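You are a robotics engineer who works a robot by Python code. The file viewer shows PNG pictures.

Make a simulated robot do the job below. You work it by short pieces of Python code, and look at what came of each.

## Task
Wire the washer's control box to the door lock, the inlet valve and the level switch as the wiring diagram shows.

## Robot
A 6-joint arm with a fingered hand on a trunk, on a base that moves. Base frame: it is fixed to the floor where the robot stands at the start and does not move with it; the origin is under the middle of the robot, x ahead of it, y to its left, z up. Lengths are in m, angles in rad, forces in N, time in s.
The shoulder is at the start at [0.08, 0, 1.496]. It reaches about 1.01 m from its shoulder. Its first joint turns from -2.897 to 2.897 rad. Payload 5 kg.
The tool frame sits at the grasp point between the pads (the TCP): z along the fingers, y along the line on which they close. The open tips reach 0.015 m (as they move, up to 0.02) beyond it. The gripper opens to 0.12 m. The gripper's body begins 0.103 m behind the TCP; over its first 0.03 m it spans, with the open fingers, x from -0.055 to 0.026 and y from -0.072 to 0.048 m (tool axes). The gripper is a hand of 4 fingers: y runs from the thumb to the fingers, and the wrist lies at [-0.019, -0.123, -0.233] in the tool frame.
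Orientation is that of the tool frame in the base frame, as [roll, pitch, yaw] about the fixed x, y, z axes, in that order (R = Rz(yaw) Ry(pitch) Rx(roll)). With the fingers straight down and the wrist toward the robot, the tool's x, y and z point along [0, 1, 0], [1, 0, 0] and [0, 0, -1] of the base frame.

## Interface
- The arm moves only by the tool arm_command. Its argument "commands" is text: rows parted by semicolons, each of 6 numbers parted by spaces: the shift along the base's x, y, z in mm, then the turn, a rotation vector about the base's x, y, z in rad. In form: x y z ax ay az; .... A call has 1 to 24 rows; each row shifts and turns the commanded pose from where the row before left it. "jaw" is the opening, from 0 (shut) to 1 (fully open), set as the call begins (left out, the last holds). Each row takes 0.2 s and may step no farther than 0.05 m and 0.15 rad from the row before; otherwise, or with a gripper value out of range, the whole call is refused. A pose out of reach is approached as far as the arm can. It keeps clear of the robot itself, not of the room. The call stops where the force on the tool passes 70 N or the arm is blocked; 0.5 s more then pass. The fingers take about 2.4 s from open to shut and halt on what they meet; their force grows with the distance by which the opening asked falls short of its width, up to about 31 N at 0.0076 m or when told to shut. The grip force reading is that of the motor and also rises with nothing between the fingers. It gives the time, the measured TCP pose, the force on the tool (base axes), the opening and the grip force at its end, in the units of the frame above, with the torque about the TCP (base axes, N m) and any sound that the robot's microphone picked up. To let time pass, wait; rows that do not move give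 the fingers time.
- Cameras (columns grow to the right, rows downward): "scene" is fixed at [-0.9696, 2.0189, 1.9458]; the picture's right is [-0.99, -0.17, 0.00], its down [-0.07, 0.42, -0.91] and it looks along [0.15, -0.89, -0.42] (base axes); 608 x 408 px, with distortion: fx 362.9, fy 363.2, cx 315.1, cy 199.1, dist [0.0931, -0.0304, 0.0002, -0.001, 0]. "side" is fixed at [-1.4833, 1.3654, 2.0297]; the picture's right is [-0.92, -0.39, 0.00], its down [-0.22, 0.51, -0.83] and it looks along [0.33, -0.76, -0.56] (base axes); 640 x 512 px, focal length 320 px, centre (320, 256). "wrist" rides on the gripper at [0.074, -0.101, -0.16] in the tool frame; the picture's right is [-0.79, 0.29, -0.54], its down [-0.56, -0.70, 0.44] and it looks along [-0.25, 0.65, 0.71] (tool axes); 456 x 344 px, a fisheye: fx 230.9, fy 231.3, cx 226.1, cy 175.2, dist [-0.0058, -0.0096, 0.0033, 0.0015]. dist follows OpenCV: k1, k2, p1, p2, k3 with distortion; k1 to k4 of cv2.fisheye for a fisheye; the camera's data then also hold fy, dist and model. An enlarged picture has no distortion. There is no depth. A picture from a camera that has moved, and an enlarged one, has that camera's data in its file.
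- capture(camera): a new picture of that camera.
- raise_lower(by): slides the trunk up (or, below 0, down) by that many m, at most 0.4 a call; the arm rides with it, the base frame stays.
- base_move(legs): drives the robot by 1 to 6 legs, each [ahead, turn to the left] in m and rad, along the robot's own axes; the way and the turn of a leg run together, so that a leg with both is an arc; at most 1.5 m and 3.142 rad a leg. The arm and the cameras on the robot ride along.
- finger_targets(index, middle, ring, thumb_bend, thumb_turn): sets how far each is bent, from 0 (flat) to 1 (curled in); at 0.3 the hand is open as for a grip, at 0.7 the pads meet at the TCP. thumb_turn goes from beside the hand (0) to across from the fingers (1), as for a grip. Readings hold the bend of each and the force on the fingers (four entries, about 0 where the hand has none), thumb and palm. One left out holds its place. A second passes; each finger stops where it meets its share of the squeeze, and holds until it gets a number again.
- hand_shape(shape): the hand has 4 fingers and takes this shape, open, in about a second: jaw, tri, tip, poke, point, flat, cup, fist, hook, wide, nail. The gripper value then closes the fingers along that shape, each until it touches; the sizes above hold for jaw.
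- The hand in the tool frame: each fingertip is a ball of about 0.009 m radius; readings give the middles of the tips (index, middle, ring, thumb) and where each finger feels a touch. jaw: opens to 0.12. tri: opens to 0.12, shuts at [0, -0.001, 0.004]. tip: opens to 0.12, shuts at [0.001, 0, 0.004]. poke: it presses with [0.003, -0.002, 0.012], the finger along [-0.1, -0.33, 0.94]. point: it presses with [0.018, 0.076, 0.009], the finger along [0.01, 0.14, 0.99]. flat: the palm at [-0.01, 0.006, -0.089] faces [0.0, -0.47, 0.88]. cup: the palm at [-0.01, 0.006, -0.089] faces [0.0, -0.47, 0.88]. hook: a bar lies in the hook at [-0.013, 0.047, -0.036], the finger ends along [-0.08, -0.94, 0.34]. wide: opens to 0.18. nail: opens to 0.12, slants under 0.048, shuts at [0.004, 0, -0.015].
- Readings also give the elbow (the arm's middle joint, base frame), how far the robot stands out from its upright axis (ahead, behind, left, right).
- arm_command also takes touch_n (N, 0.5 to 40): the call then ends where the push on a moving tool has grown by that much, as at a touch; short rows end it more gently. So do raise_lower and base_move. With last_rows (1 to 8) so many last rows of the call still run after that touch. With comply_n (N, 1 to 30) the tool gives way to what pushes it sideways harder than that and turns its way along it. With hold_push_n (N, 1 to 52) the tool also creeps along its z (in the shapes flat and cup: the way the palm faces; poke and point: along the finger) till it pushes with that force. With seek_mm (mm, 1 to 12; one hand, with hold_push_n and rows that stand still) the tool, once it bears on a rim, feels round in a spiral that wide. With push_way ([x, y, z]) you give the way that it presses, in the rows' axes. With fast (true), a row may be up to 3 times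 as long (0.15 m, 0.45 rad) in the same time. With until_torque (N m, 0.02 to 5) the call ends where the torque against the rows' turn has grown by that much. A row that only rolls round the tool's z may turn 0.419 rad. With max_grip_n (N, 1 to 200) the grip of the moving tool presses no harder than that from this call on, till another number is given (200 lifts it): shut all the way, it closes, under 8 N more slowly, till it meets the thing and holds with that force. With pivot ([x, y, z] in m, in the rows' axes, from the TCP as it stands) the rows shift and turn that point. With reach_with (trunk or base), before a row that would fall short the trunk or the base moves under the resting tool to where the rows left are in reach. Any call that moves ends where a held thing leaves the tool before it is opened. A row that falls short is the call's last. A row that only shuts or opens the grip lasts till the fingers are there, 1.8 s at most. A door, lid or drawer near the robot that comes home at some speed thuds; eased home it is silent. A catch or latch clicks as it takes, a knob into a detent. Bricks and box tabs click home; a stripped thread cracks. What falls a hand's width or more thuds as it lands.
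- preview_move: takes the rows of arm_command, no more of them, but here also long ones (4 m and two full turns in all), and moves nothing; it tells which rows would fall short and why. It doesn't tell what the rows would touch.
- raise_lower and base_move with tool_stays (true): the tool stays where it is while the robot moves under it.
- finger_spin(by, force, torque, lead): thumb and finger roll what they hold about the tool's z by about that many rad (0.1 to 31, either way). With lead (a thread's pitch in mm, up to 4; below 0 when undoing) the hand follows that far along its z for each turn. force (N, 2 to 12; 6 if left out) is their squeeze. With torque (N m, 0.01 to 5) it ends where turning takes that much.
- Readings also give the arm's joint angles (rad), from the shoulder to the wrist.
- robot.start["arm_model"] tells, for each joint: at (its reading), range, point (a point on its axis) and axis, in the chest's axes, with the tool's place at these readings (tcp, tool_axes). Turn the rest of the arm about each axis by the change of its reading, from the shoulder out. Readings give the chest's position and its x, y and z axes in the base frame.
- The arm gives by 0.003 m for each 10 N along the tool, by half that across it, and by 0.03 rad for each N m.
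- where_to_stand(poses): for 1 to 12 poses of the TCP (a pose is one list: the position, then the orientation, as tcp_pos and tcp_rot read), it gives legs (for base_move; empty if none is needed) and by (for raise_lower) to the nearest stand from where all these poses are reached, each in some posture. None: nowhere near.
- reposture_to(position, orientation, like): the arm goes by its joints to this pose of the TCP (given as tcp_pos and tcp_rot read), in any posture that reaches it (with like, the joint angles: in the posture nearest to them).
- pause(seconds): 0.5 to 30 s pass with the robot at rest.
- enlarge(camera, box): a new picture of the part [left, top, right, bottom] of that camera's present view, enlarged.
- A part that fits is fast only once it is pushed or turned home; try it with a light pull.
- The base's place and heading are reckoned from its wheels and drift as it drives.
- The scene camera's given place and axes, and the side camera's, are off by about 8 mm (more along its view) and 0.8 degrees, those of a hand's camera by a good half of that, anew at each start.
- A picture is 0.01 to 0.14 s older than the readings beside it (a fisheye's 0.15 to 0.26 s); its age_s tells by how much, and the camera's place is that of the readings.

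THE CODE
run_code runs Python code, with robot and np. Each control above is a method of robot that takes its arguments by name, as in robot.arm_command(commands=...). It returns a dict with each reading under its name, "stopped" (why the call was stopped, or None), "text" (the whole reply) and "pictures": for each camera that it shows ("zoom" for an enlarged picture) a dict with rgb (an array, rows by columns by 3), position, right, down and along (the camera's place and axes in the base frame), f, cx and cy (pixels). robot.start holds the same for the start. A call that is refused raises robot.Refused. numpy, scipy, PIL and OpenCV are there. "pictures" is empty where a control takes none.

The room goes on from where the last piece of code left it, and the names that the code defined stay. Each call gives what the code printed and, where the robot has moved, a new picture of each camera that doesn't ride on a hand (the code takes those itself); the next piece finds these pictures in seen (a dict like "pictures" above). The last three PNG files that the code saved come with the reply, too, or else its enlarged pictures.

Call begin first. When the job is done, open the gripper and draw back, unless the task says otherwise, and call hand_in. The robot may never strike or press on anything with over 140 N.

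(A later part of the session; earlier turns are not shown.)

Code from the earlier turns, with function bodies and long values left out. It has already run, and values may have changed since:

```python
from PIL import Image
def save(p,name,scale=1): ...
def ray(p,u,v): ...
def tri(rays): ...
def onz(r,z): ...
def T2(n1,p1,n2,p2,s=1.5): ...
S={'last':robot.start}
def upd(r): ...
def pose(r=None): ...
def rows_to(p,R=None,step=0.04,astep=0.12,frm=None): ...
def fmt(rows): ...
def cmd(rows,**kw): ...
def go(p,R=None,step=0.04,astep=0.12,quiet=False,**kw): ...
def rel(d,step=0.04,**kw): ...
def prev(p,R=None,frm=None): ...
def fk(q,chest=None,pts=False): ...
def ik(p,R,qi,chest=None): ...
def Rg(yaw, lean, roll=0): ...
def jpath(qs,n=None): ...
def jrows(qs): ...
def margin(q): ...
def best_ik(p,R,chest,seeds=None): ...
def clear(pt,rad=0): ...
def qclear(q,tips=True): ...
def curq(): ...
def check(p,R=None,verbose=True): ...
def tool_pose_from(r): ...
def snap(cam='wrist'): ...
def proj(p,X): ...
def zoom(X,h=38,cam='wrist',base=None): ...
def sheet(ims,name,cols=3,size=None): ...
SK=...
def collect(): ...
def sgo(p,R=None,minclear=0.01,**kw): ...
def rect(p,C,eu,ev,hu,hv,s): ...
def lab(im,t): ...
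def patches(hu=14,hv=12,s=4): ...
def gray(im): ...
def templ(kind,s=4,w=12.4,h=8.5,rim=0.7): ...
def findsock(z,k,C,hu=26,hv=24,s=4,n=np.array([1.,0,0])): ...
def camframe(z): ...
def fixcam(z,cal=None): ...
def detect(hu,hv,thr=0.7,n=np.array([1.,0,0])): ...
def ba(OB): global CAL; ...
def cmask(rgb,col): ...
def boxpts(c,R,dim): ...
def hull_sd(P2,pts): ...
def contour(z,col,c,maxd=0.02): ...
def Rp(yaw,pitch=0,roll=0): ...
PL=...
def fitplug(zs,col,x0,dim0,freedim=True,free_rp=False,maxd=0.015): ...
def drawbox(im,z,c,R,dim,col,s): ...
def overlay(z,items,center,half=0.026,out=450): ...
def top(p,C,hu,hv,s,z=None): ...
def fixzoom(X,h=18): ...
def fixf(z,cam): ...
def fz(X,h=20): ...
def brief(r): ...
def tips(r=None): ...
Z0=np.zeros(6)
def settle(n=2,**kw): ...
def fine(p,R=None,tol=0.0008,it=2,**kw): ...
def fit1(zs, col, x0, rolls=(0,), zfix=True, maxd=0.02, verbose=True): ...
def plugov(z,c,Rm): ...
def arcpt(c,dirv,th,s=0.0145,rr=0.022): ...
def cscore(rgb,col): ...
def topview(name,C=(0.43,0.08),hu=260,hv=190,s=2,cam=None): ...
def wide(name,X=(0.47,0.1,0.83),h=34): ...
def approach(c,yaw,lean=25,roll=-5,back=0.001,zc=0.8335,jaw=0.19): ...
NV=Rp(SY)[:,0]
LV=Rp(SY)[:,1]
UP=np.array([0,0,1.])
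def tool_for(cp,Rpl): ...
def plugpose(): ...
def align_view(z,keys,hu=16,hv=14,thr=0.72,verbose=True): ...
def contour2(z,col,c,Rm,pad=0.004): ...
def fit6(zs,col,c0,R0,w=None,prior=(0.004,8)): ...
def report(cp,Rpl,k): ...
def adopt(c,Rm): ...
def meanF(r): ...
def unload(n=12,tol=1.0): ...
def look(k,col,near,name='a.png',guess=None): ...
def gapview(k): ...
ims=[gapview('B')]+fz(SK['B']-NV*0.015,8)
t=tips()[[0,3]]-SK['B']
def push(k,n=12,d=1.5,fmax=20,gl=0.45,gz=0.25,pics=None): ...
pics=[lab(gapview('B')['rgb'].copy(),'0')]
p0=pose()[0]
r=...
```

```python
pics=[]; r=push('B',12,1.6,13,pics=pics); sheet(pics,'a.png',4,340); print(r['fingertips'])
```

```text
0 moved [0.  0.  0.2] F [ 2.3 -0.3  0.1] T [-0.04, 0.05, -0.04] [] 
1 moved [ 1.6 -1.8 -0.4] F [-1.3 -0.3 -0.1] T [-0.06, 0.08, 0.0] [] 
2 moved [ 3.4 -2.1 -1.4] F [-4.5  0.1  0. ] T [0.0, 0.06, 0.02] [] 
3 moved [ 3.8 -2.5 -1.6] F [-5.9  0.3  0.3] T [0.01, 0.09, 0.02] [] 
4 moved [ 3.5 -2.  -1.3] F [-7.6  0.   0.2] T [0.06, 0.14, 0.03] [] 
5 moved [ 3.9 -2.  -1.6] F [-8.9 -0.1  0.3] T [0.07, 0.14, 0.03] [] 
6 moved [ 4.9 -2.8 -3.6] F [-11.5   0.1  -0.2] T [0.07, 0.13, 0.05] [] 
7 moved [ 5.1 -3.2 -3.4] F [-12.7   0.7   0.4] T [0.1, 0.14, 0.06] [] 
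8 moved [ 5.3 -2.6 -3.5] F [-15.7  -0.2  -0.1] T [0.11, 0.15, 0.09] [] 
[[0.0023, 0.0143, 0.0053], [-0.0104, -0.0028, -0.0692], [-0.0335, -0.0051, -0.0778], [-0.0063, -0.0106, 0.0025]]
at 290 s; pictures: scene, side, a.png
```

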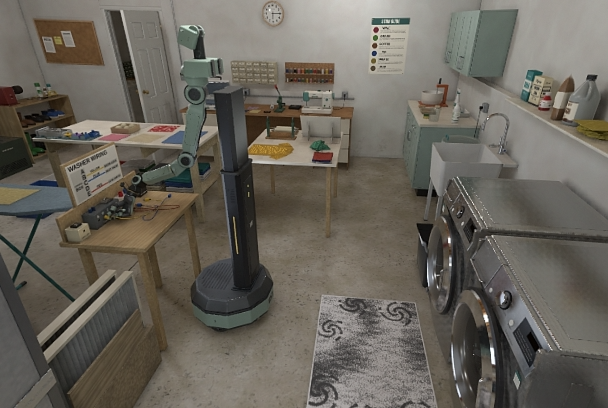

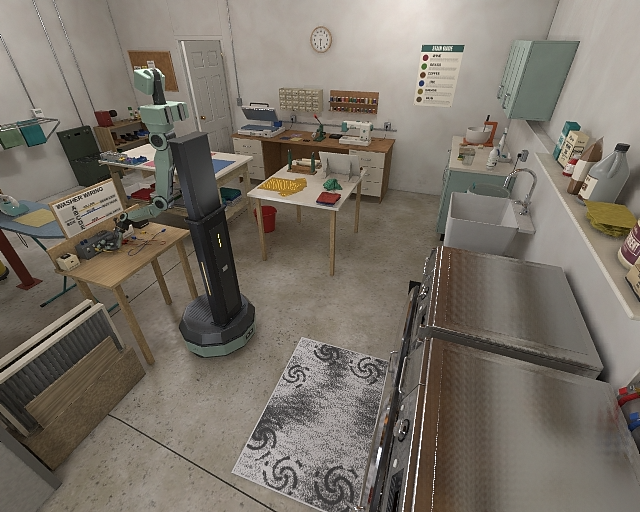

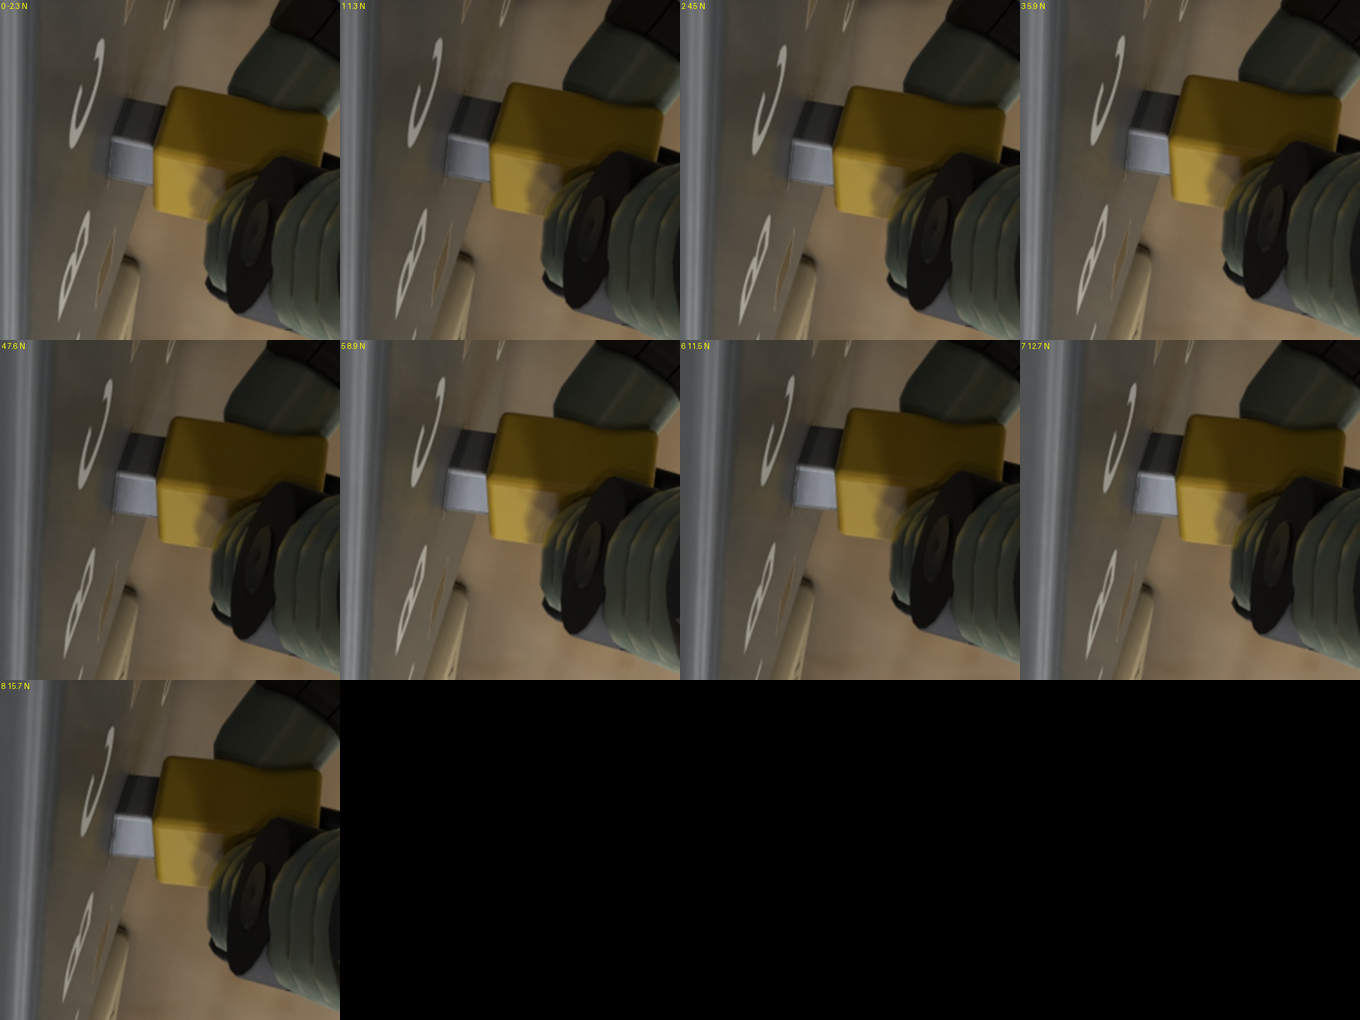

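```python
unload()
r=settle(4,jaw=0.15)
SR=np.array([0.600,0.3152,0.872])
def rel3(v): return (np.array([v@NV,v@LV,v[2]])*1000).round(1)
def mid(): return tips()[[0,3]].mean(0)
print(rel3(mid()-SR))
d=SR-NV*0.022-mid(); cmd([np.r_[d*500,0,0,0]]*2+[Z0,Z0]); print(rel3(mid()-SR))
pics=[lab(gapview('B')['rgb'].copy(),'open')]
r=settle(4,jaw=0,max_grip_n=22); r=settle(3); brief(r); print(r['fingertips'],rel3(mid()-SR))
pics.append(lab(gapview('B')['rgb'].copy(),'shut'))
def moment(r,s):
    F=meanF(r); M=np.array(r['ft_torque'])+np.cross(np.array(r['tcp_pos'])-(s+NV*0.004),F); return F,M
def push2(k,s,n=12,d=1.5,fmax=20,g=15,pics=None,ff=0.1):
    F,M=moment(S['last'],s)
    for i in range(n):
        if -F@NV>fmax: break
        dd=d if np.hypot(M@LV,M[2])<0.07 else d*0.3
        step=NV*dd+LV*np.clip(-g*M[2]-ff*dd,-1.5,1.5)+UP*np.clip(g*(M@LV),-1.5,1.5)
        r=cmd([np.r_[step,0,0,0],Z0,Z0]); F,M=moment(r,s)
        ex=[l for l in r['text'].split('\n') if 'sound' in l or 'click' in l or 'heard' in l]
        ft=np.array(r['fingertips'])
        print(i,'mid',rel3(mid()-s),'F',np.array([F@NV,F@LV,F[2]]).round(1),'M',np.array([M@NV,M@LV,M[2]]).round(2),'dx %.1f'%((ft[0,0]-ft[3,0])*1000),ex,r['stopped'] or '')
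        if pics is not None: pics.append(lab(gapview(k)['rgb'].copy(),'%d %.1f N'%(i,-F@NV)))
        if r['stopped'] or ex: break
    return r
r=push2('B',SR,14,1.6,15,pics=pics); sheet(pics,'a.png',4,340)
```

```text
unload [-11.5   0.4  -0.5] [0.02, 0.19, 0.08] [0.5794 0.3073 0.8701]
 unload [-6.5  1.1 -0.1] [0.06, 0.11, 0.05] [0.5787 0.3071 0.8703]
 unload [-3.   0.5 -1. ] [0.01, 0.14, 0.06] [0.5782 0.3074 0.8707]
 unload [-2.   0.2 -0. ] [0.01, 0.14, 0.01] [0.578  0.3074 0.8711]
 unload [0.3 0.1 0.2] [-0.02, 0.14, -0.01] [0.5776 0.3075 0.8713]
[-20.1  -2.7  -0.6]
[-22.    0.4   0.9]
t 299.8 pos [0.5747 0.3103 0.8718] rot [-1.672  0.038 -0.411] F [-2.6, 1.0, -0.1] T [-0.04, 0.09, -0.01] gap 0.0082 gf 22.0 ff [21.5, 0.0, 0.0, 0.1, 19.1, 0.0] stop None
   >> mean force: [-2.4, 0.68, 0.02] | touch: [[0.0047, 0.0076, 0.0049], -, -, [0.0013, -0.0042, 0.0036]]
[[0.0033, 0.0144, 0.0053], [-0.0106, -0.0031, -0.0681], [-0.0333, -0.0053, -0.0782], [0.0001, -0.012, 0.0025]] [-22.4  -1.1  -1.9]
0 mid [-21.1  -1.7  -2. ] F [-3.1  0.  -1.2] M [-0.01  0.07 -0.02] dx 3.2 [] 
1 mid [-20.7  -1.1  -1.6] F [-2.5 -1.1 -1.9] M [-0.02  0.09  0.04] dx 2.6 [] 
2 mid [-20.1  -0.6   0.3] F [-3.6 -0.8 -3. ] M [ 0.01  0.04 -0.01] dx 2.6 [] 
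3 mid [-19.2  -0.2   0.6] F [-5.4 -0.6 -3.3] M [-0.02  0.08  0.01] dx 3.4 [] 
4 mid [-19.2   1.7  -0.1] F [-7.4  0.1 -6.7] M [-0.01 -0.01 -0.01] dx 2.8 [] 
5 mid [-19.2   1.6  -0.3] F [-8.9  1.5 -6.4] M [-0.05  0.03 -0.03] dx 3.4 [] 
6 mid [-20.2  -0.1  -0.4] F [-10.8   1.2  -6.6] M [-0.02 -0.01 -0.04] dx 3.4 [] 
7 mid [-19.6  -0.2  -0.8] F [-12.4  -0.3  -6.2] M [-0.01  0.01  0.01] dx 2.8 [] 
8 mid [-18.9  -1.   -0.3] F [-14.    0.5  -5.9] M [ 0.06  0.   -0.07] dx 4.8 [] 
9 mid [-19.2   0.2  -0.1] F [-15.1   0.   -5.7] M [-0.    0.06 -0.05] dx 5.7 []
at 307 s; pictures: scene, side, a.png
```

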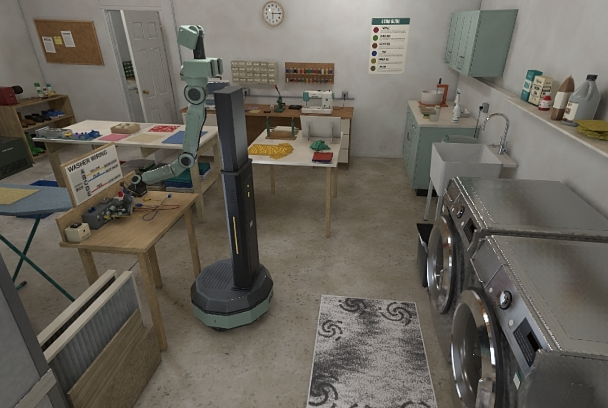

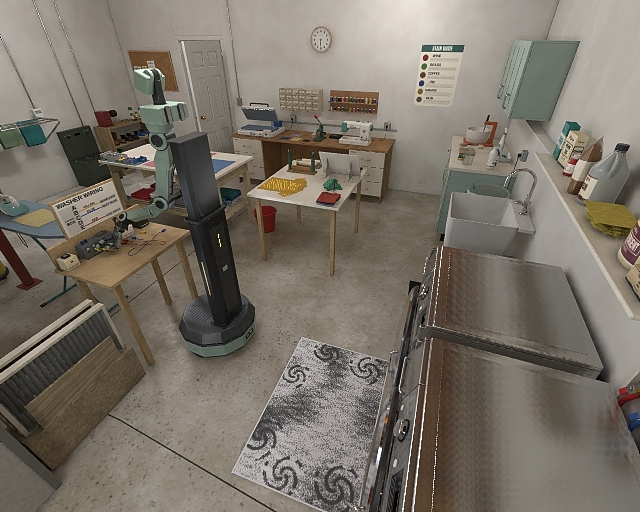

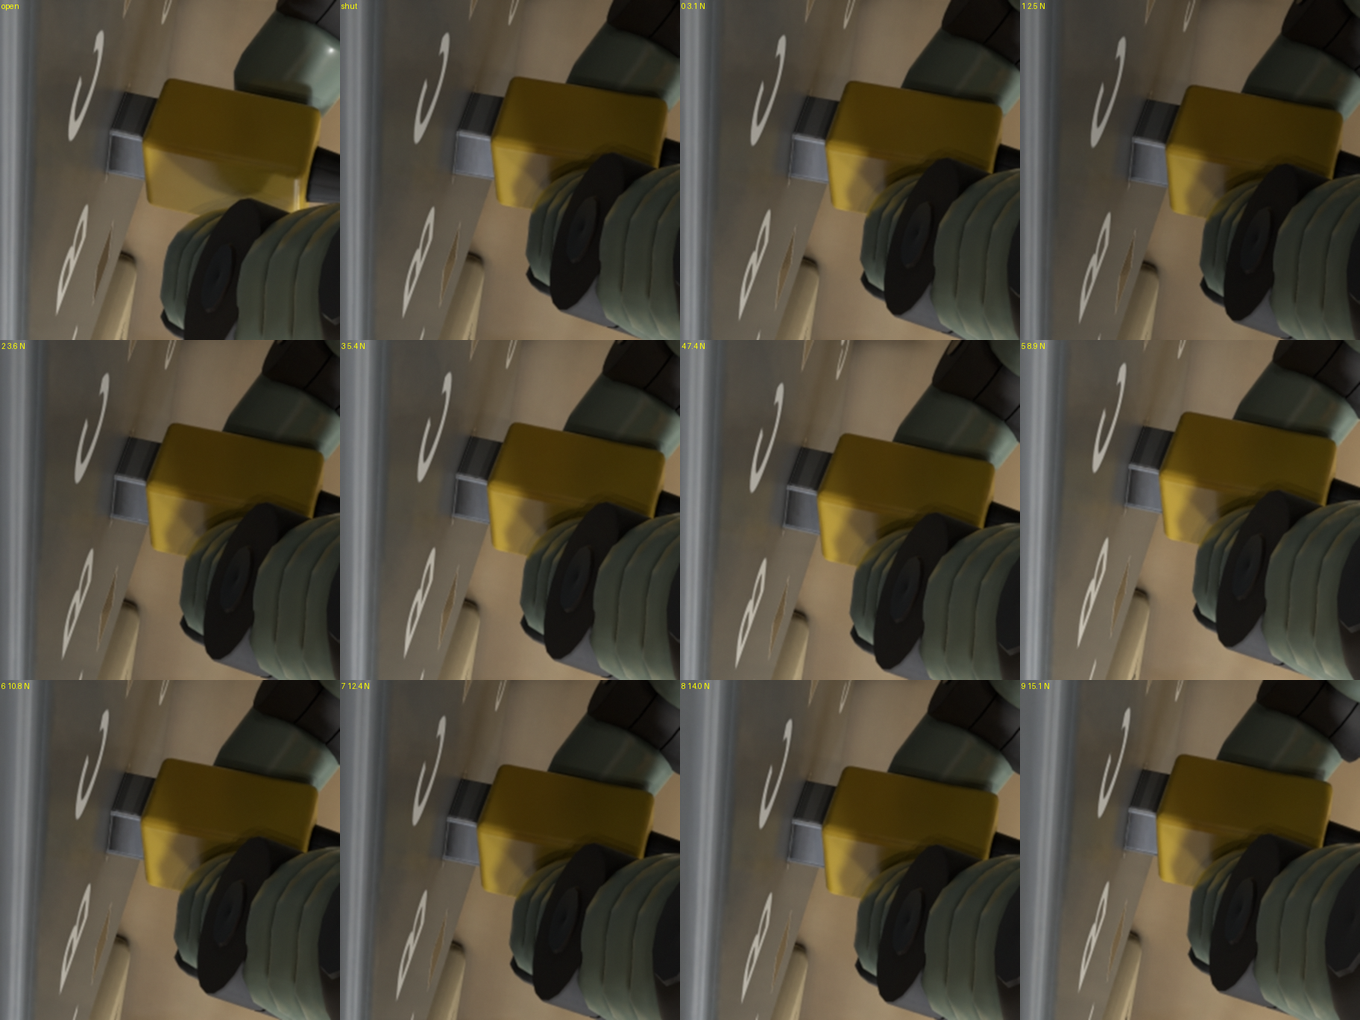

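```python
unload()
r=settle(4,jaw=0.15)
pics=[lab(gapview('B')['rgb'].copy(),'open')]
d=SR-NV*0.0385-mid(); cmd([np.r_[d*200,0,0,0]]*5+[Z0,Z0]); print(rel3(mid()-SR))
r=settle(4,jaw=0,max_grip_n=12); r=settle(3); brief(r); print(r['fingertips'],rel3(mid()-SR))
pics.append(zoom(SK['B']-NV*0.02,36)); pics+=fz(SK['B']-NV*0.02,8); sheet(pics,'a.png',2,456)
```

```text
unload [-11.3  -0.1  -6. ] [-0.02, 0.21, 0.01] [0.5784 0.3112 0.8741]
 unload [-7.5 -0.1 -4.5] [0.0, 0.11, 0.01] [0.5797 0.3112 0.8741]
 unload [-3.8  0.2 -4. ] [-0.01, 0.13, 0.0] [0.5793 0.3113 0.8738]
 unload [-0.3  0.1 -3.6] [0.01, 0.11, -0.05] [0.5778 0.3119 0.8741]
 unload [-0.1 -0.1 -2.3] [0.02, 0.04, -0.02] [0.5777 0.3113 0.8726]
 unload [-0.6  0.8 -1.2] [0.02, 0.05, -0.02] [0.5778 0.3111 0.8722]
 unload [-0.9 -0.2 -0.9] [0.02, 0.06, -0.02] [0.5777 0.3111 0.8721]
[-36.4   0.5  -0.3]
t 318.9 pos [0.5607 0.3103 0.8712] rot [-1.672  0.036 -0.416] F [-1.5, -0.5, -1.0] T [-0.02, 0.02, 0.01] gap 0.0 gf 12.2 ff [11.6, 0.0, 0.0, 0.0, 8.9, 0.1] stop None
   >> mean force: [-1.34, 0.18, 0.14] | touch: [[0.0041, 0.0045, 0.0053], -, -, [0.0029, -0.0016, 0.0031]]
[[0.0018, 0.0101, 0.0063], [-0.0127, -0.0036, -0.07], [-0.0328, -0.0055, -0.0776], [0.0001, -0.0088, 0.0031]] [-36.6   0.7  -2. ]
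at 319 s; pictures: scene, side, a.png
```

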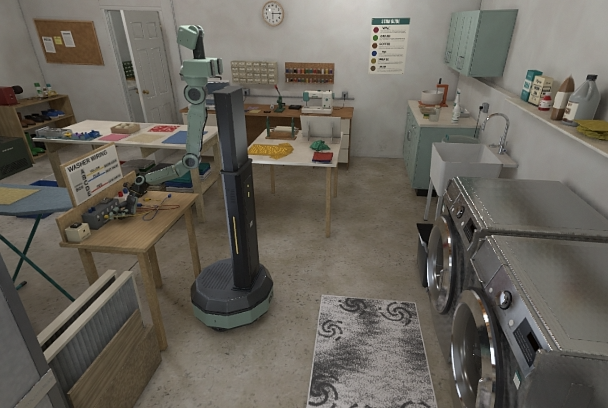

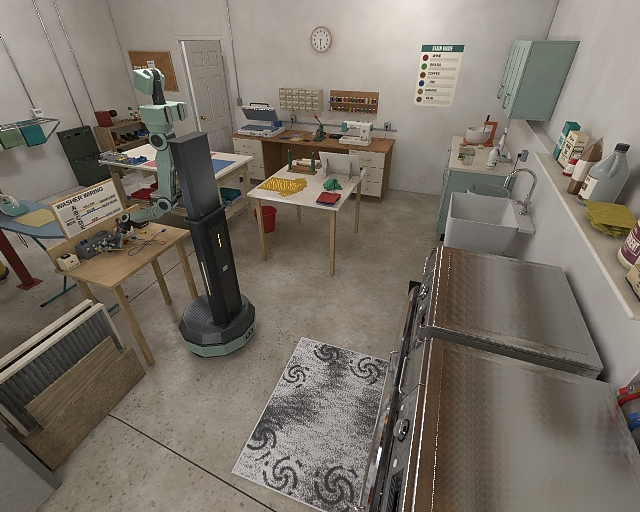

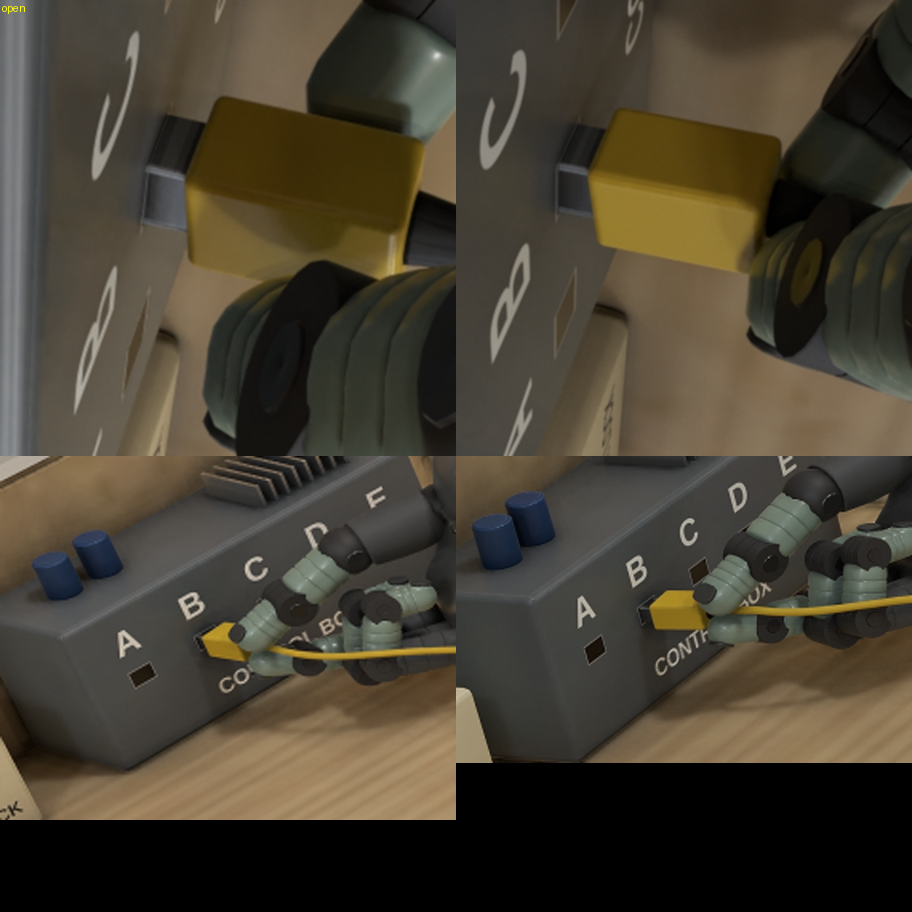

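```python
r=settle(3,jaw=0,max_grip_n=20)
def gapview(k): return zoom(SK[k]-NV*0.016,30)
pics=[]; r=push2('B',SR,18,2.0,24,g=10,pics=pics); sheet(pics,'a.png',5,280)
```

```text
0 mid [-37.    1.3  -2.2] F [-3.7  2.2  0.4] M [ 0.05  0.13 -0.02] dx 3.8 [] 
1 mid [-38.5   1.   -0.6] F [-3.9  1.3 -0.7] M [-0.02  0.09 -0.04] dx 3.8 [] 
2 mid [-37.3   1.5   0.2] F [-4.9  1.6 -1.3] M [ 0.01  0.04 -0.07] dx 3.8 [] 
3 mid [-38.6   1.5   1.2] F [-5.2  2.5 -1.1] M [-0.03  0.03 -0.11] dx 3.8 [] 
4 mid [-38.3   1.8   0.8] F [-8.2  2.1 -0.4] M [-0.    0.05 -0.07] dx 3.8 [] 
5 mid [-38.3   2.    1. ] F [-8.1  2.1 -1.1] M [-0.03  0.07 -0.07] dx 3.8 [] 
6 mid [-38.2   3.7  -1.5] F [-9.2  1.5 -2.9] M [ 0.02 -0.03 -0.03] dx 4.7 [] 
7 mid [-37.9   3.9  -2. ] F [-11.8   1.3  -2. ] M [-0.01  0.04 -0.07] dx 4.7 [] 
8 mid [-35.9   5.2  -1.6] F [-12.1   1.2  -2.5] M [-0.   -0.02 -0.02] dx 4.7 [] 
9 mid [-35.9   4.5  -1.8] F [-12.8   2.2  -1.9] M [ 0.01  0.06 -0.07] dx 4.7 [] 
10 mid [-35.3   5.2  -1.4] F [-12.1   2.6  -2.3] M [-0.01  0.01 -0.1 ] dx 4.7 [] 
11 mid [-34.    6.3  -0.1] F [-13.    3.1  -2.9] M [-0.03  0.02 -0.09] dx 4.7 [] 
12 mid [-33.9   6.5  -0.1] F [-13.1   2.3  -2.8] M [ 0.    0.02 -0.07] dx 4.7 [] 
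13 mid [-34.    8.3   0.4] F [-13.4   1.   -3.5] M [-0.01 -0.04  0.05] dx 4.7 [] 
14 mid [-32.4   7.   -0.1] F [-14.    1.4  -3.4] M [ 0.03 -0.02 -0.  ] dx 4.7 ['heard: snap']
at 331 s; pictures: scene, side, a.png
```

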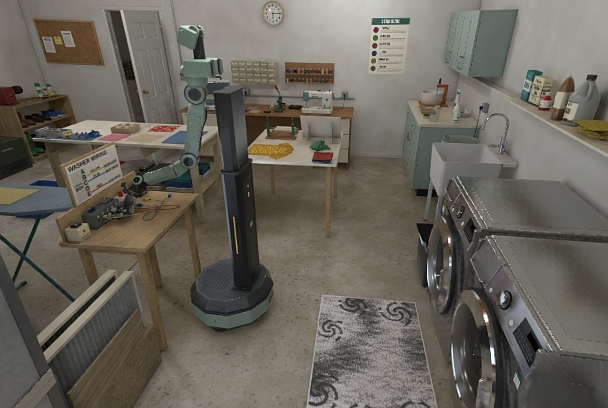

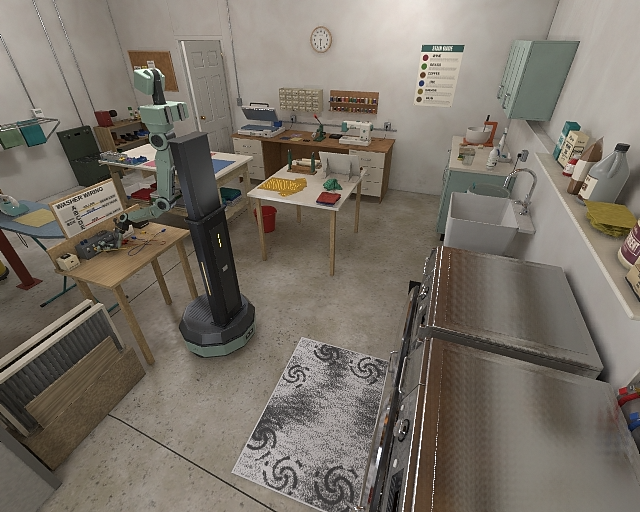

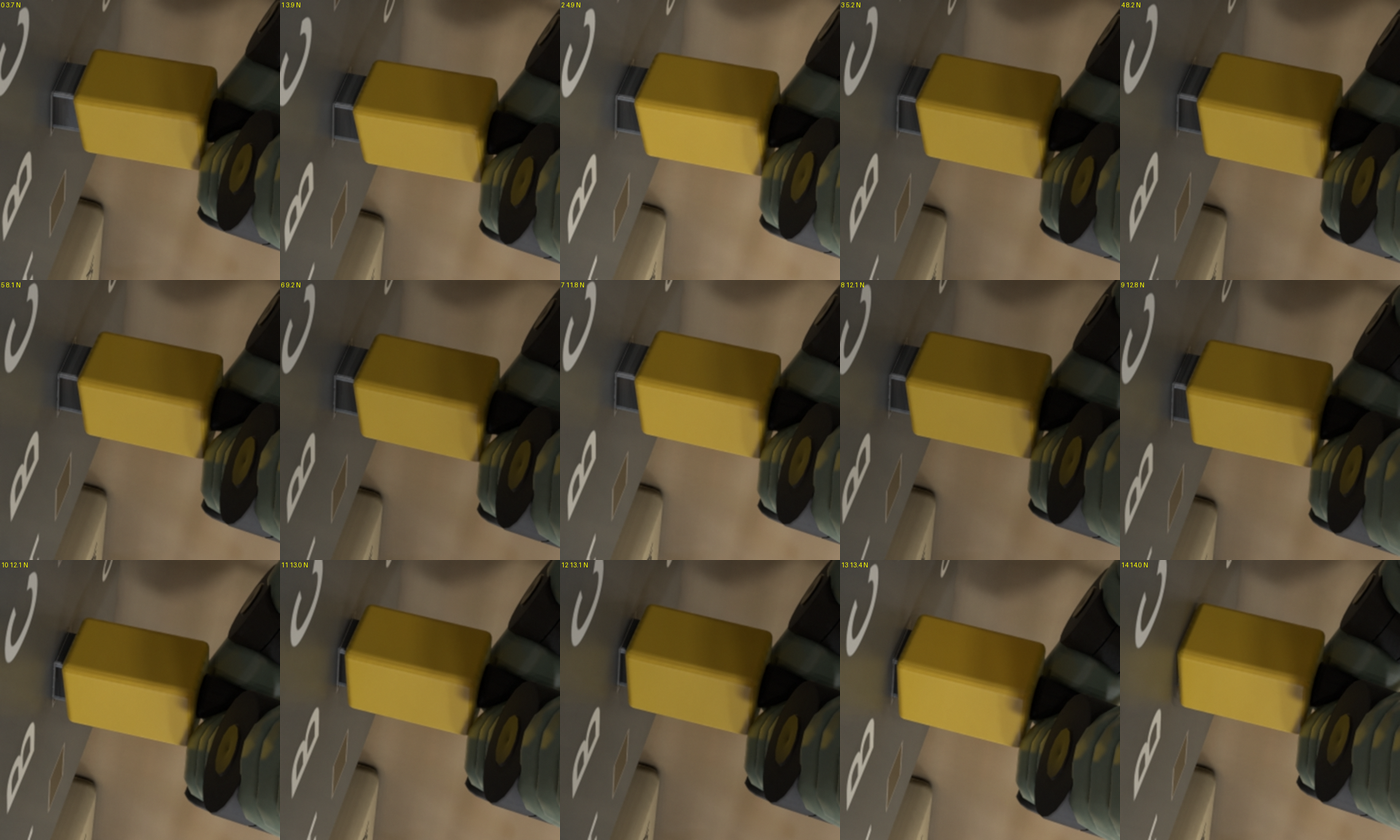

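```python
r=cmd([np.r_[NV*1.5-LV*1.0,0,0,0],Z0,Z0]); brief(r)
unload()
def pulltest(k,fmax=4.5,n=6):
    p0=pose()[0]; pics=[]
    for i in range(n):
        r=cmd([np.r_[-NV*1.2,0,0,0],Z0,Z0]); F=meanF(r); dp=pose()[0]-p0
        print(' pull',rel3(dp),np.array([F@NV,F@LV,F[2]]).round(1),[l for l in r['text'].split('\n') if 'heard' in l])
        if F@NV>fmax or dp@NV<-0.004: break
    z=gapview(k); unload(); return z
z=pulltest('B')
r=settle(4,jaw=0.17); brief(r)
sheet([z,gapview('B')]+fz(SK['B']-NV*0.02,10),'a.png',2,456)
```

```text
t 331.3 pos [0.5655 0.318  0.8741] rot [-1.681  0.048 -0.405] F [-16.2, 1.8, -3.8] T [0.0, 0.13, 0.0] gap 0.0 gf 20.2 ff [26.0, 0.1, 0.0, 0.0, 8.9, 0.0] stop None
   >> mean force: [-15.92, 1.65, -3.85] | touch: [[0.0056, 0.0073, 0.0025], -, -, [0.0029, -0.0001, -0.0013]]
 unload [-11.9   2.1  -3.5] [0.03, 0.16, 0.04] [0.5652 0.3181 0.8739]
 unload [-8.9  2.5 -2.7] [0.01, 0.13, 0.03] [0.5653 0.3188 0.873 ]
 unload [-3.9  1.8 -2.1] [-0.01, 0.12, 0.01] [0.5648 0.3191 0.8728]
 unload [-1.4  0.6 -2.8] [0.02, 0.08, 0.04] [0.5645 0.3202 0.8746]
 unload [ 0.5  0.2 -1.8] [0.0, 0.07, 0.07] [0.5642 0.3204 0.8743]
 unload [ 0.6  0.3 -1.2] [0.0, 0.07, 0.01] [0.5653 0.3206 0.8722]
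 unload [ 0.2  0.  -1.3] [0.02, 0.06, 0.01] [0.5653 0.3206 0.8722]
 unload [-0.3  0.6 -1.8] [0.06, 0.04, 0.05] [0.5652 0.3207 0.8721]
 unload [-0.2  0.5 -0.8] [0.0, 0.05, 0.02] [0.5652 0.3209 0.8718]
 pull [-0.2  0.  -0.1] [ 1.5 -0.1 -0.9] []
 pull [-1.6 -1.1 -0.4] [ 3.5  0.8 -0.9] []
 pull [-2.  -1.  -0.3] [ 5.1  0.6 -0.8] []
 unload [ 1.7  0.4 -0.6] [0.0, 0.02, 0.04] [0.5636 0.3193 0.8709]
 unload [0.4 0.2 0.4] [0.03, -0.01, 0.02] [0.563  0.3196 0.8707]
t 345.3 pos [0.5631 0.3195 0.8707] rot [-1.672  0.036 -0.415] F [1.0, 0.0, 0.2] T [0.0, -0.02, 0.01] gap 0.0234 gf 0.0 ff [0.1, 0.0, 0.0, 0.0, 0.1, 0.0] stop None
   >> mean force: [0.6, 0.1, 0.06]
at 345 s; pictures: scene, side, a.png
```

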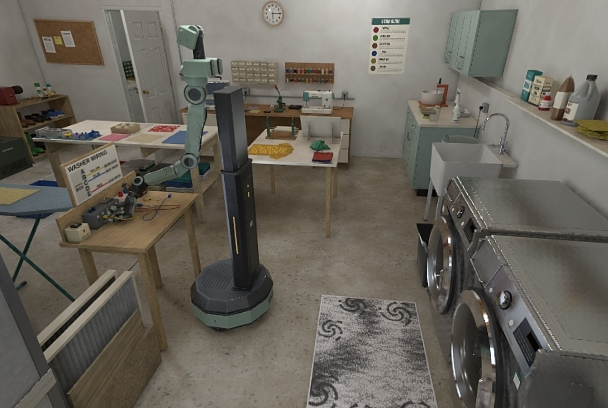

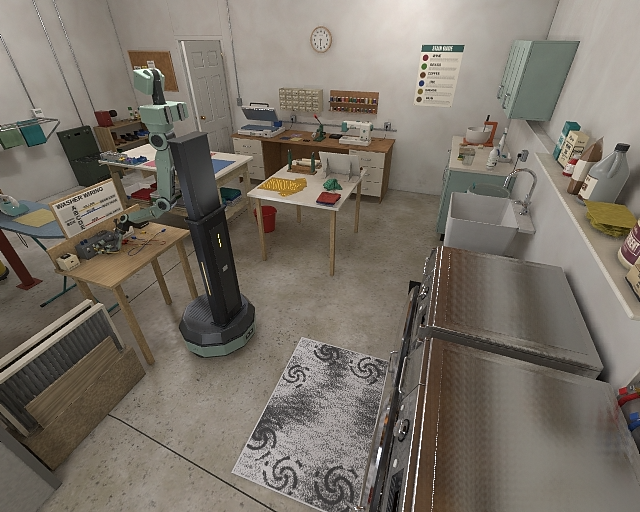

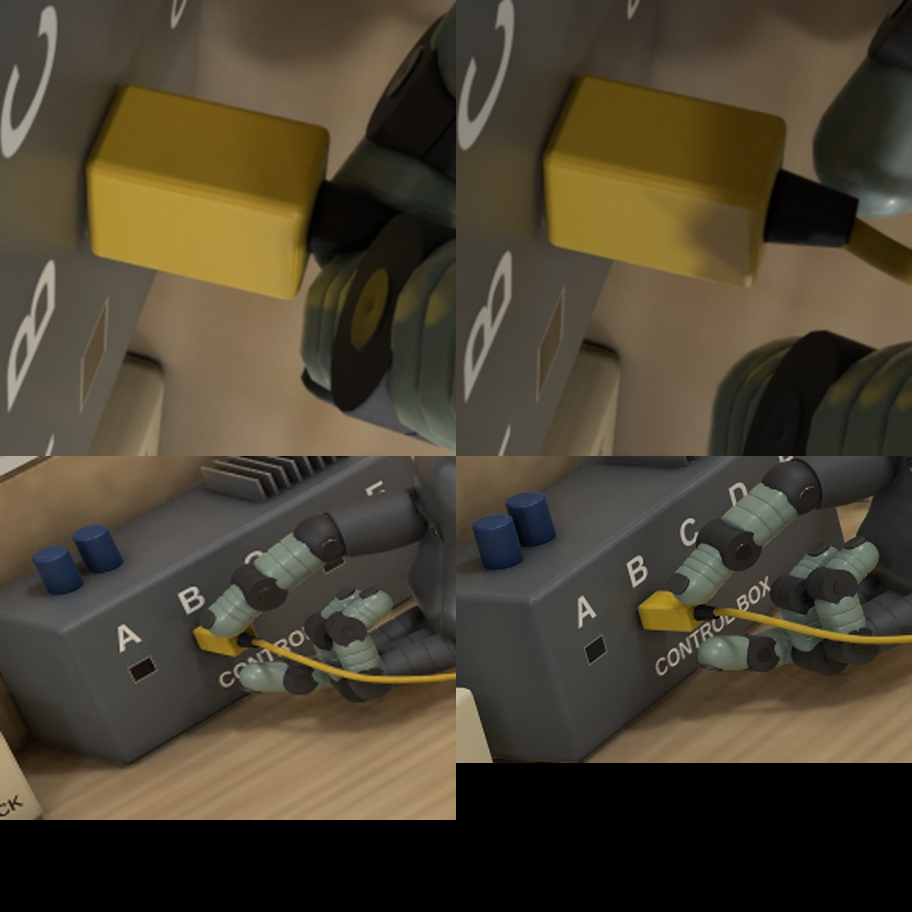

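```python
r=rel(-LV*0.022+UP*0.003,step=0.004,touch_n=4)
r=rel(-LV*0.02+UP*0.018,step=0.006,touch_n=4)
sheet(fz(SK['B']-NV*0.05-LV*0.03,16),'a.png',2)
```

```text
t 347.0 pos [0.5645 0.2989 0.8745] rot [-1.674  0.036 -0.416] F [0.2, -0.3, -0.6] T [0.01, -0.02, 0.02] gap 0.0234 gf 0.0 ff [0.0, 0.0, 0.1, 0.0, 0.0, 0.0] stop None
t 348.7 pos [0.566  0.2785 0.8923] rot [-1.673  0.036 -0.413] F [-0.2, -0.1, -0.4] T [0.0, -0.01, -0.02] gap 0.0234 gf 0.0 ff [0.0, 0.1, 0.0, 0.0, 0.0, 0.0] stop None
at 349 s; pictures: scene, side, a.png
```

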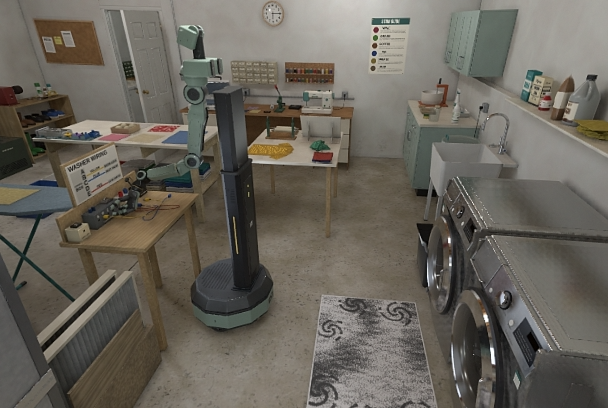

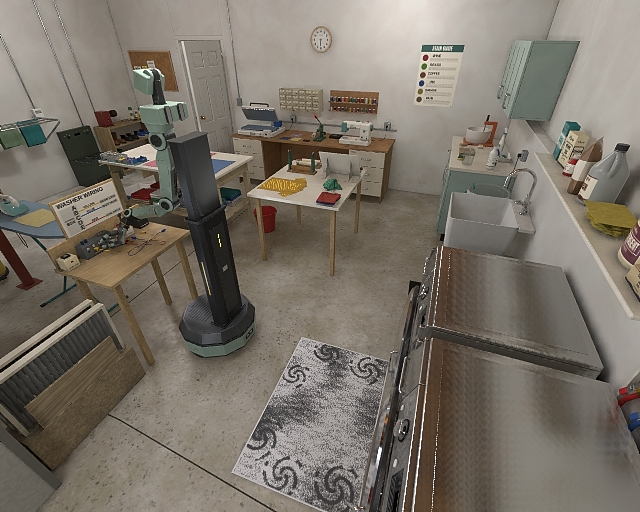

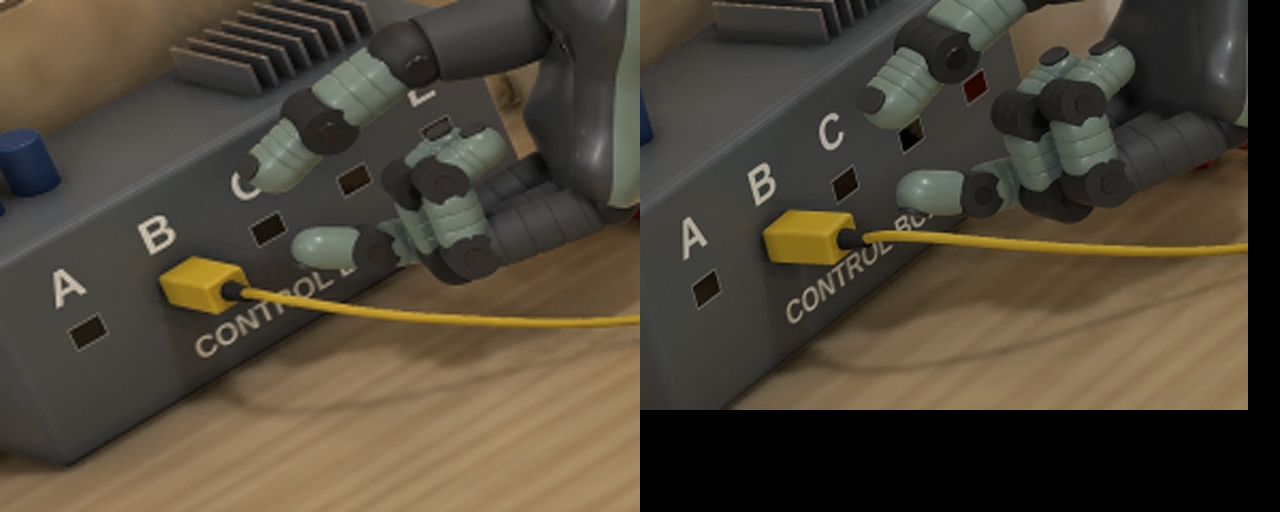

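```python
rel([-0.02,-0.005,0.06],step=0.015)
sgo([0.53,0.2,0.98],Rg(15,25,45),minclear=-0.005)
sgo([0.52,0.1,1.0],Rg(30,20,10))
sgo([0.52,0.05,1.03],Rg(100,0,0))
sgo([0.54,0.07,1.05],Rg(160,-5,0)); settle(3)
f=fixcam(snap()); save(f,'b.png',2); Image.fromarray(top(f,(0.43,0.12),300,200,2)).save('c.png'); wide('a.png',(0.45,0.13,0.83),42)
```

```text
t 350.0 pos [0.545  0.2731 0.9527] rot [-1.675  0.037 -0.414] F [0.1, -0.1, -0.2] T [0.0, 0.0, -0.04] gap 0.0234 gf 0.0 ff [0.1, 0.0, 0.1, 0.0, 0.0, 0.1] stop None
t 351.9 pos [0.5318 0.2    0.9792] rot [-2.309 -0.303 -0.053] F [-0.5, -0.7, 0.0] T [-0.02, 0.02, 0.0] gap 0.0234 gf 0.1 ff [0.1, 0.0, 0.1, 0.0, 0.0, 0.0] stop None
t 353.5 pos [0.5196 0.1004 1.0011] rot [-2.951 -0.345  0.462] F [0.3, -0.3, 0.9] T [-0.03, -0.01, -0.01] gap 0.0234 gf 0.0 ff [0.0, 0.0, 0.0, 0.0, 0.0, 0.0] stop None
t 356.0 pos [0.5193 0.0478 1.03  ] rot [3.141 0.002 1.743] F [0.6, -0.2, 0.2] T [-0.03, 0.02, 0.0] gap 0.0234 gf 0.0 ff [0.1, 0.1, 0.0, 0.1, 0.1, 0.1] stop None
t 358.1 pos [0.5402 0.0721 1.0488] rot [3.137 0.086 2.792] F [-0.2, 0.4, -0.3] T [-0.01, 0.03, -0.04] gap 0.0234 gf 0.0 ff [0.0, 0.1, 0.0, 0.1, 0.0, 0.0] stop None
at 359 s; pictures: scene, side, b.png, c.png, a.png
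```

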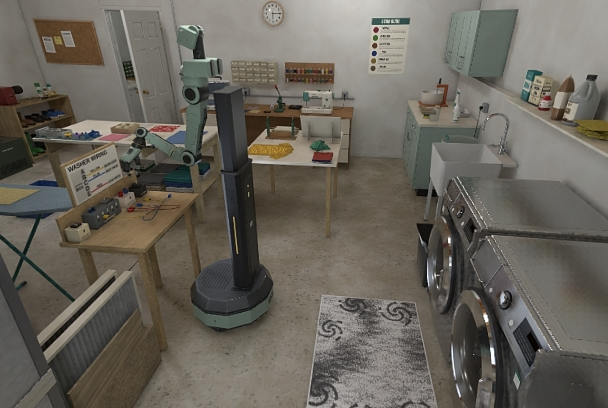

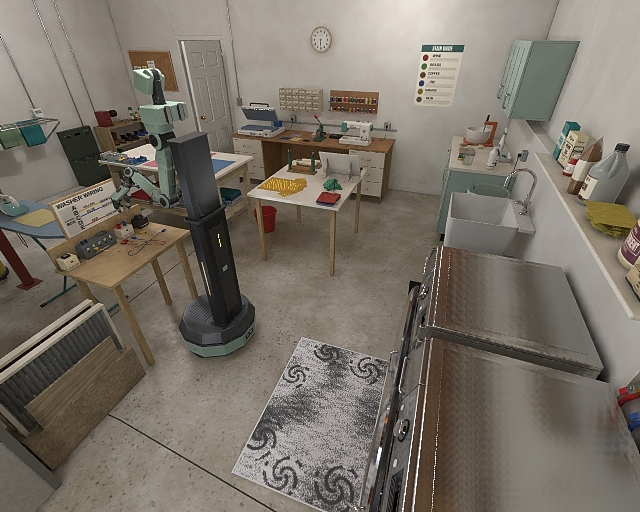

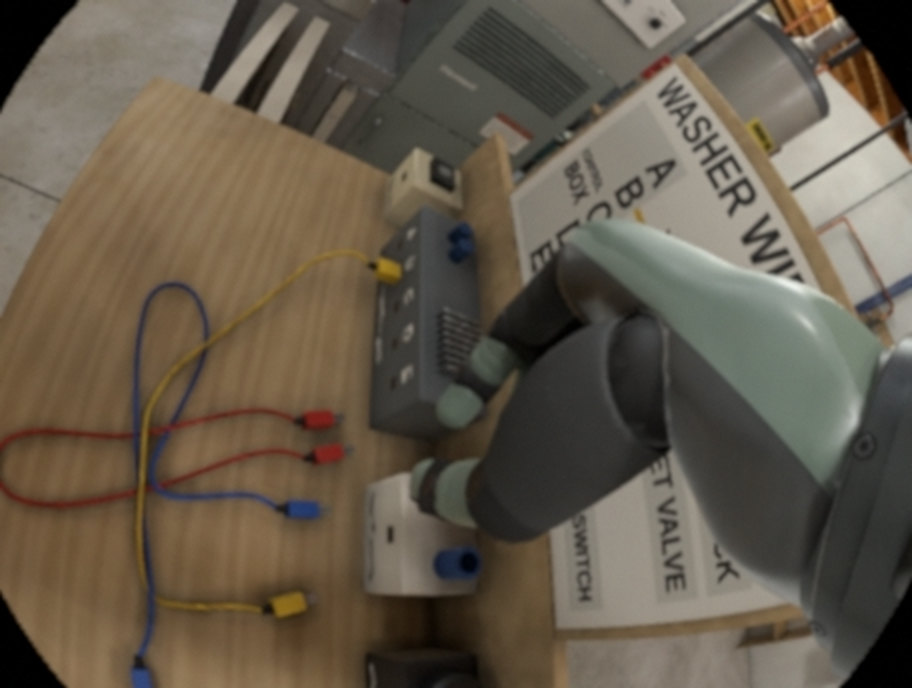

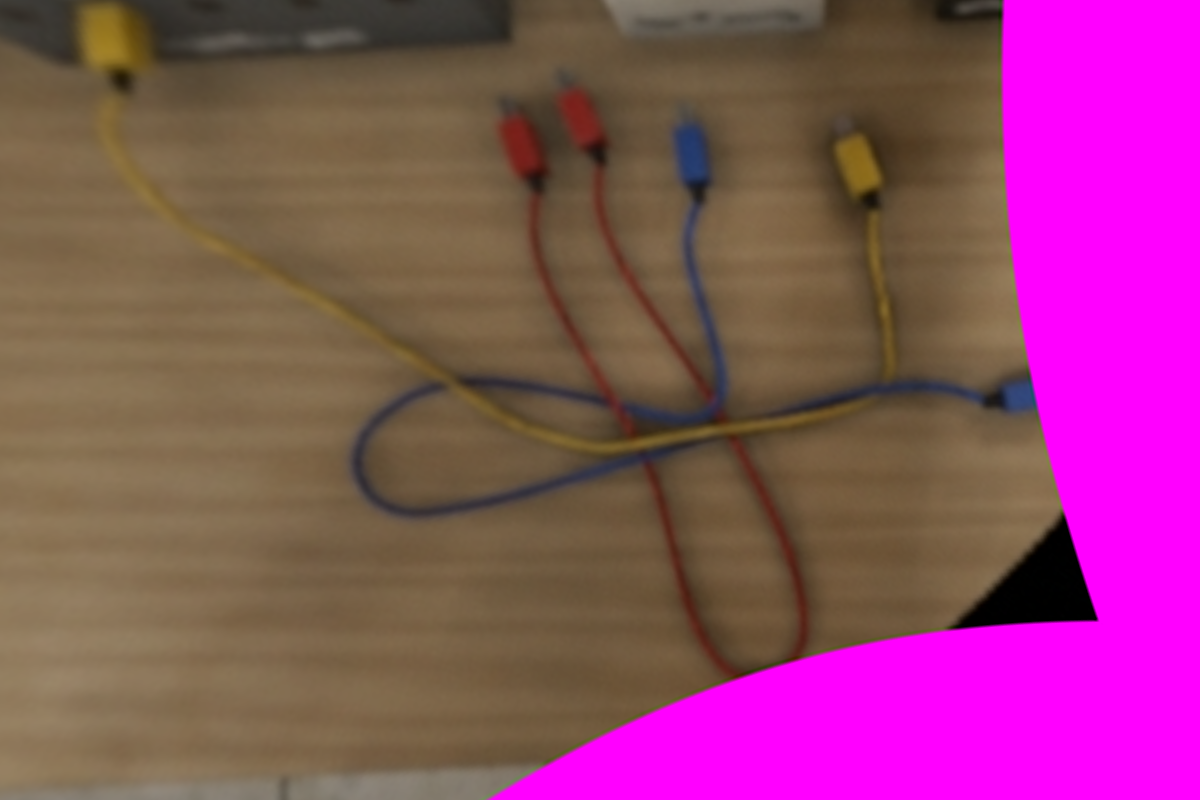

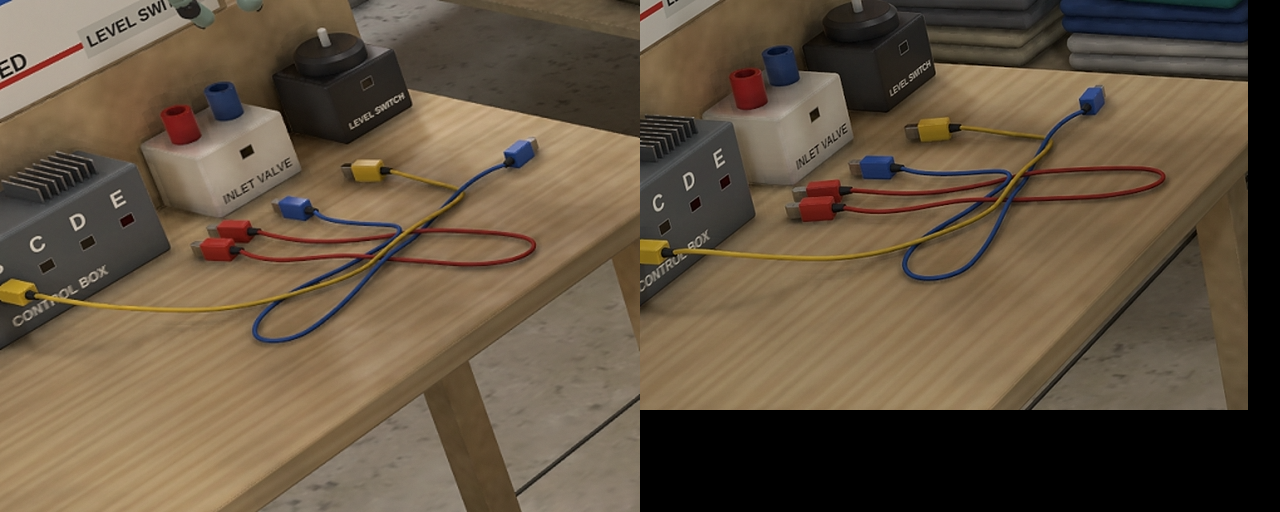

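```python
sgo([0.53,0.05,1.0],Rg(90,0,0))
def measure(k,x0,lean=25):
    yaw=x0[3]; L=Rp(yaw)[:,1]; H=Rp(yaw)[:,0]; c=np.array(x0[:3]); zs=[]
    for off in [-L*0.06+UP*0.085-H*0.005,-H*0.045+L*0.0+UP*0.05]:
        p=c+off; p[0]=min(p[0],0.56)
        sgo(p,Rg(yaw,lean,-3.5),minclear=-0.01,quiet=True); settle(3,jaw=0.19)
        zs.append(fixcam(zoom(c,30)))
    for z in zs: fit1([z],k[0],x0,(0,),maxd=0.015)
    o=fit1(zs,k[0],x0,(0,90),maxd=0.015); PL[k]=o[2]
    sheet([plugov(z,o[2][:3],Rp(o[2][3],0,o[1])) for z in zs],'m.png',2,450)
    return o
o=measure('b1',[0.5476,0.071,0.831,8])
```

```text
t 361.5 pos [0.5293 0.0491 1.0005] rot [-3.142  0.002  1.571] F [1.0, -0.2, -0.1] T [-0.02, 0.01, 0.02] gap 0.0234 gf 0.0 ff [0.0, 0.0, 0.1, 0.0, 0.1, 0.1] stop None
 roll 0 cost 10.4 [0.5495 0.0726 0.8312 7.6571] med 0.5 1
 roll 0 cost 7.0 [0.5501 0.0711 0.8312 7.5445] med 0.43 1
 roll 0 cost 23.7 [0.5497 0.0719 0.8312 9.4679] med 0.65 2
 roll 90 cost 28.3 [0.5501 0.0703 0.8296 9.2524] med 0.53 2
at 367 s; pictures: scene, side, m.png
```

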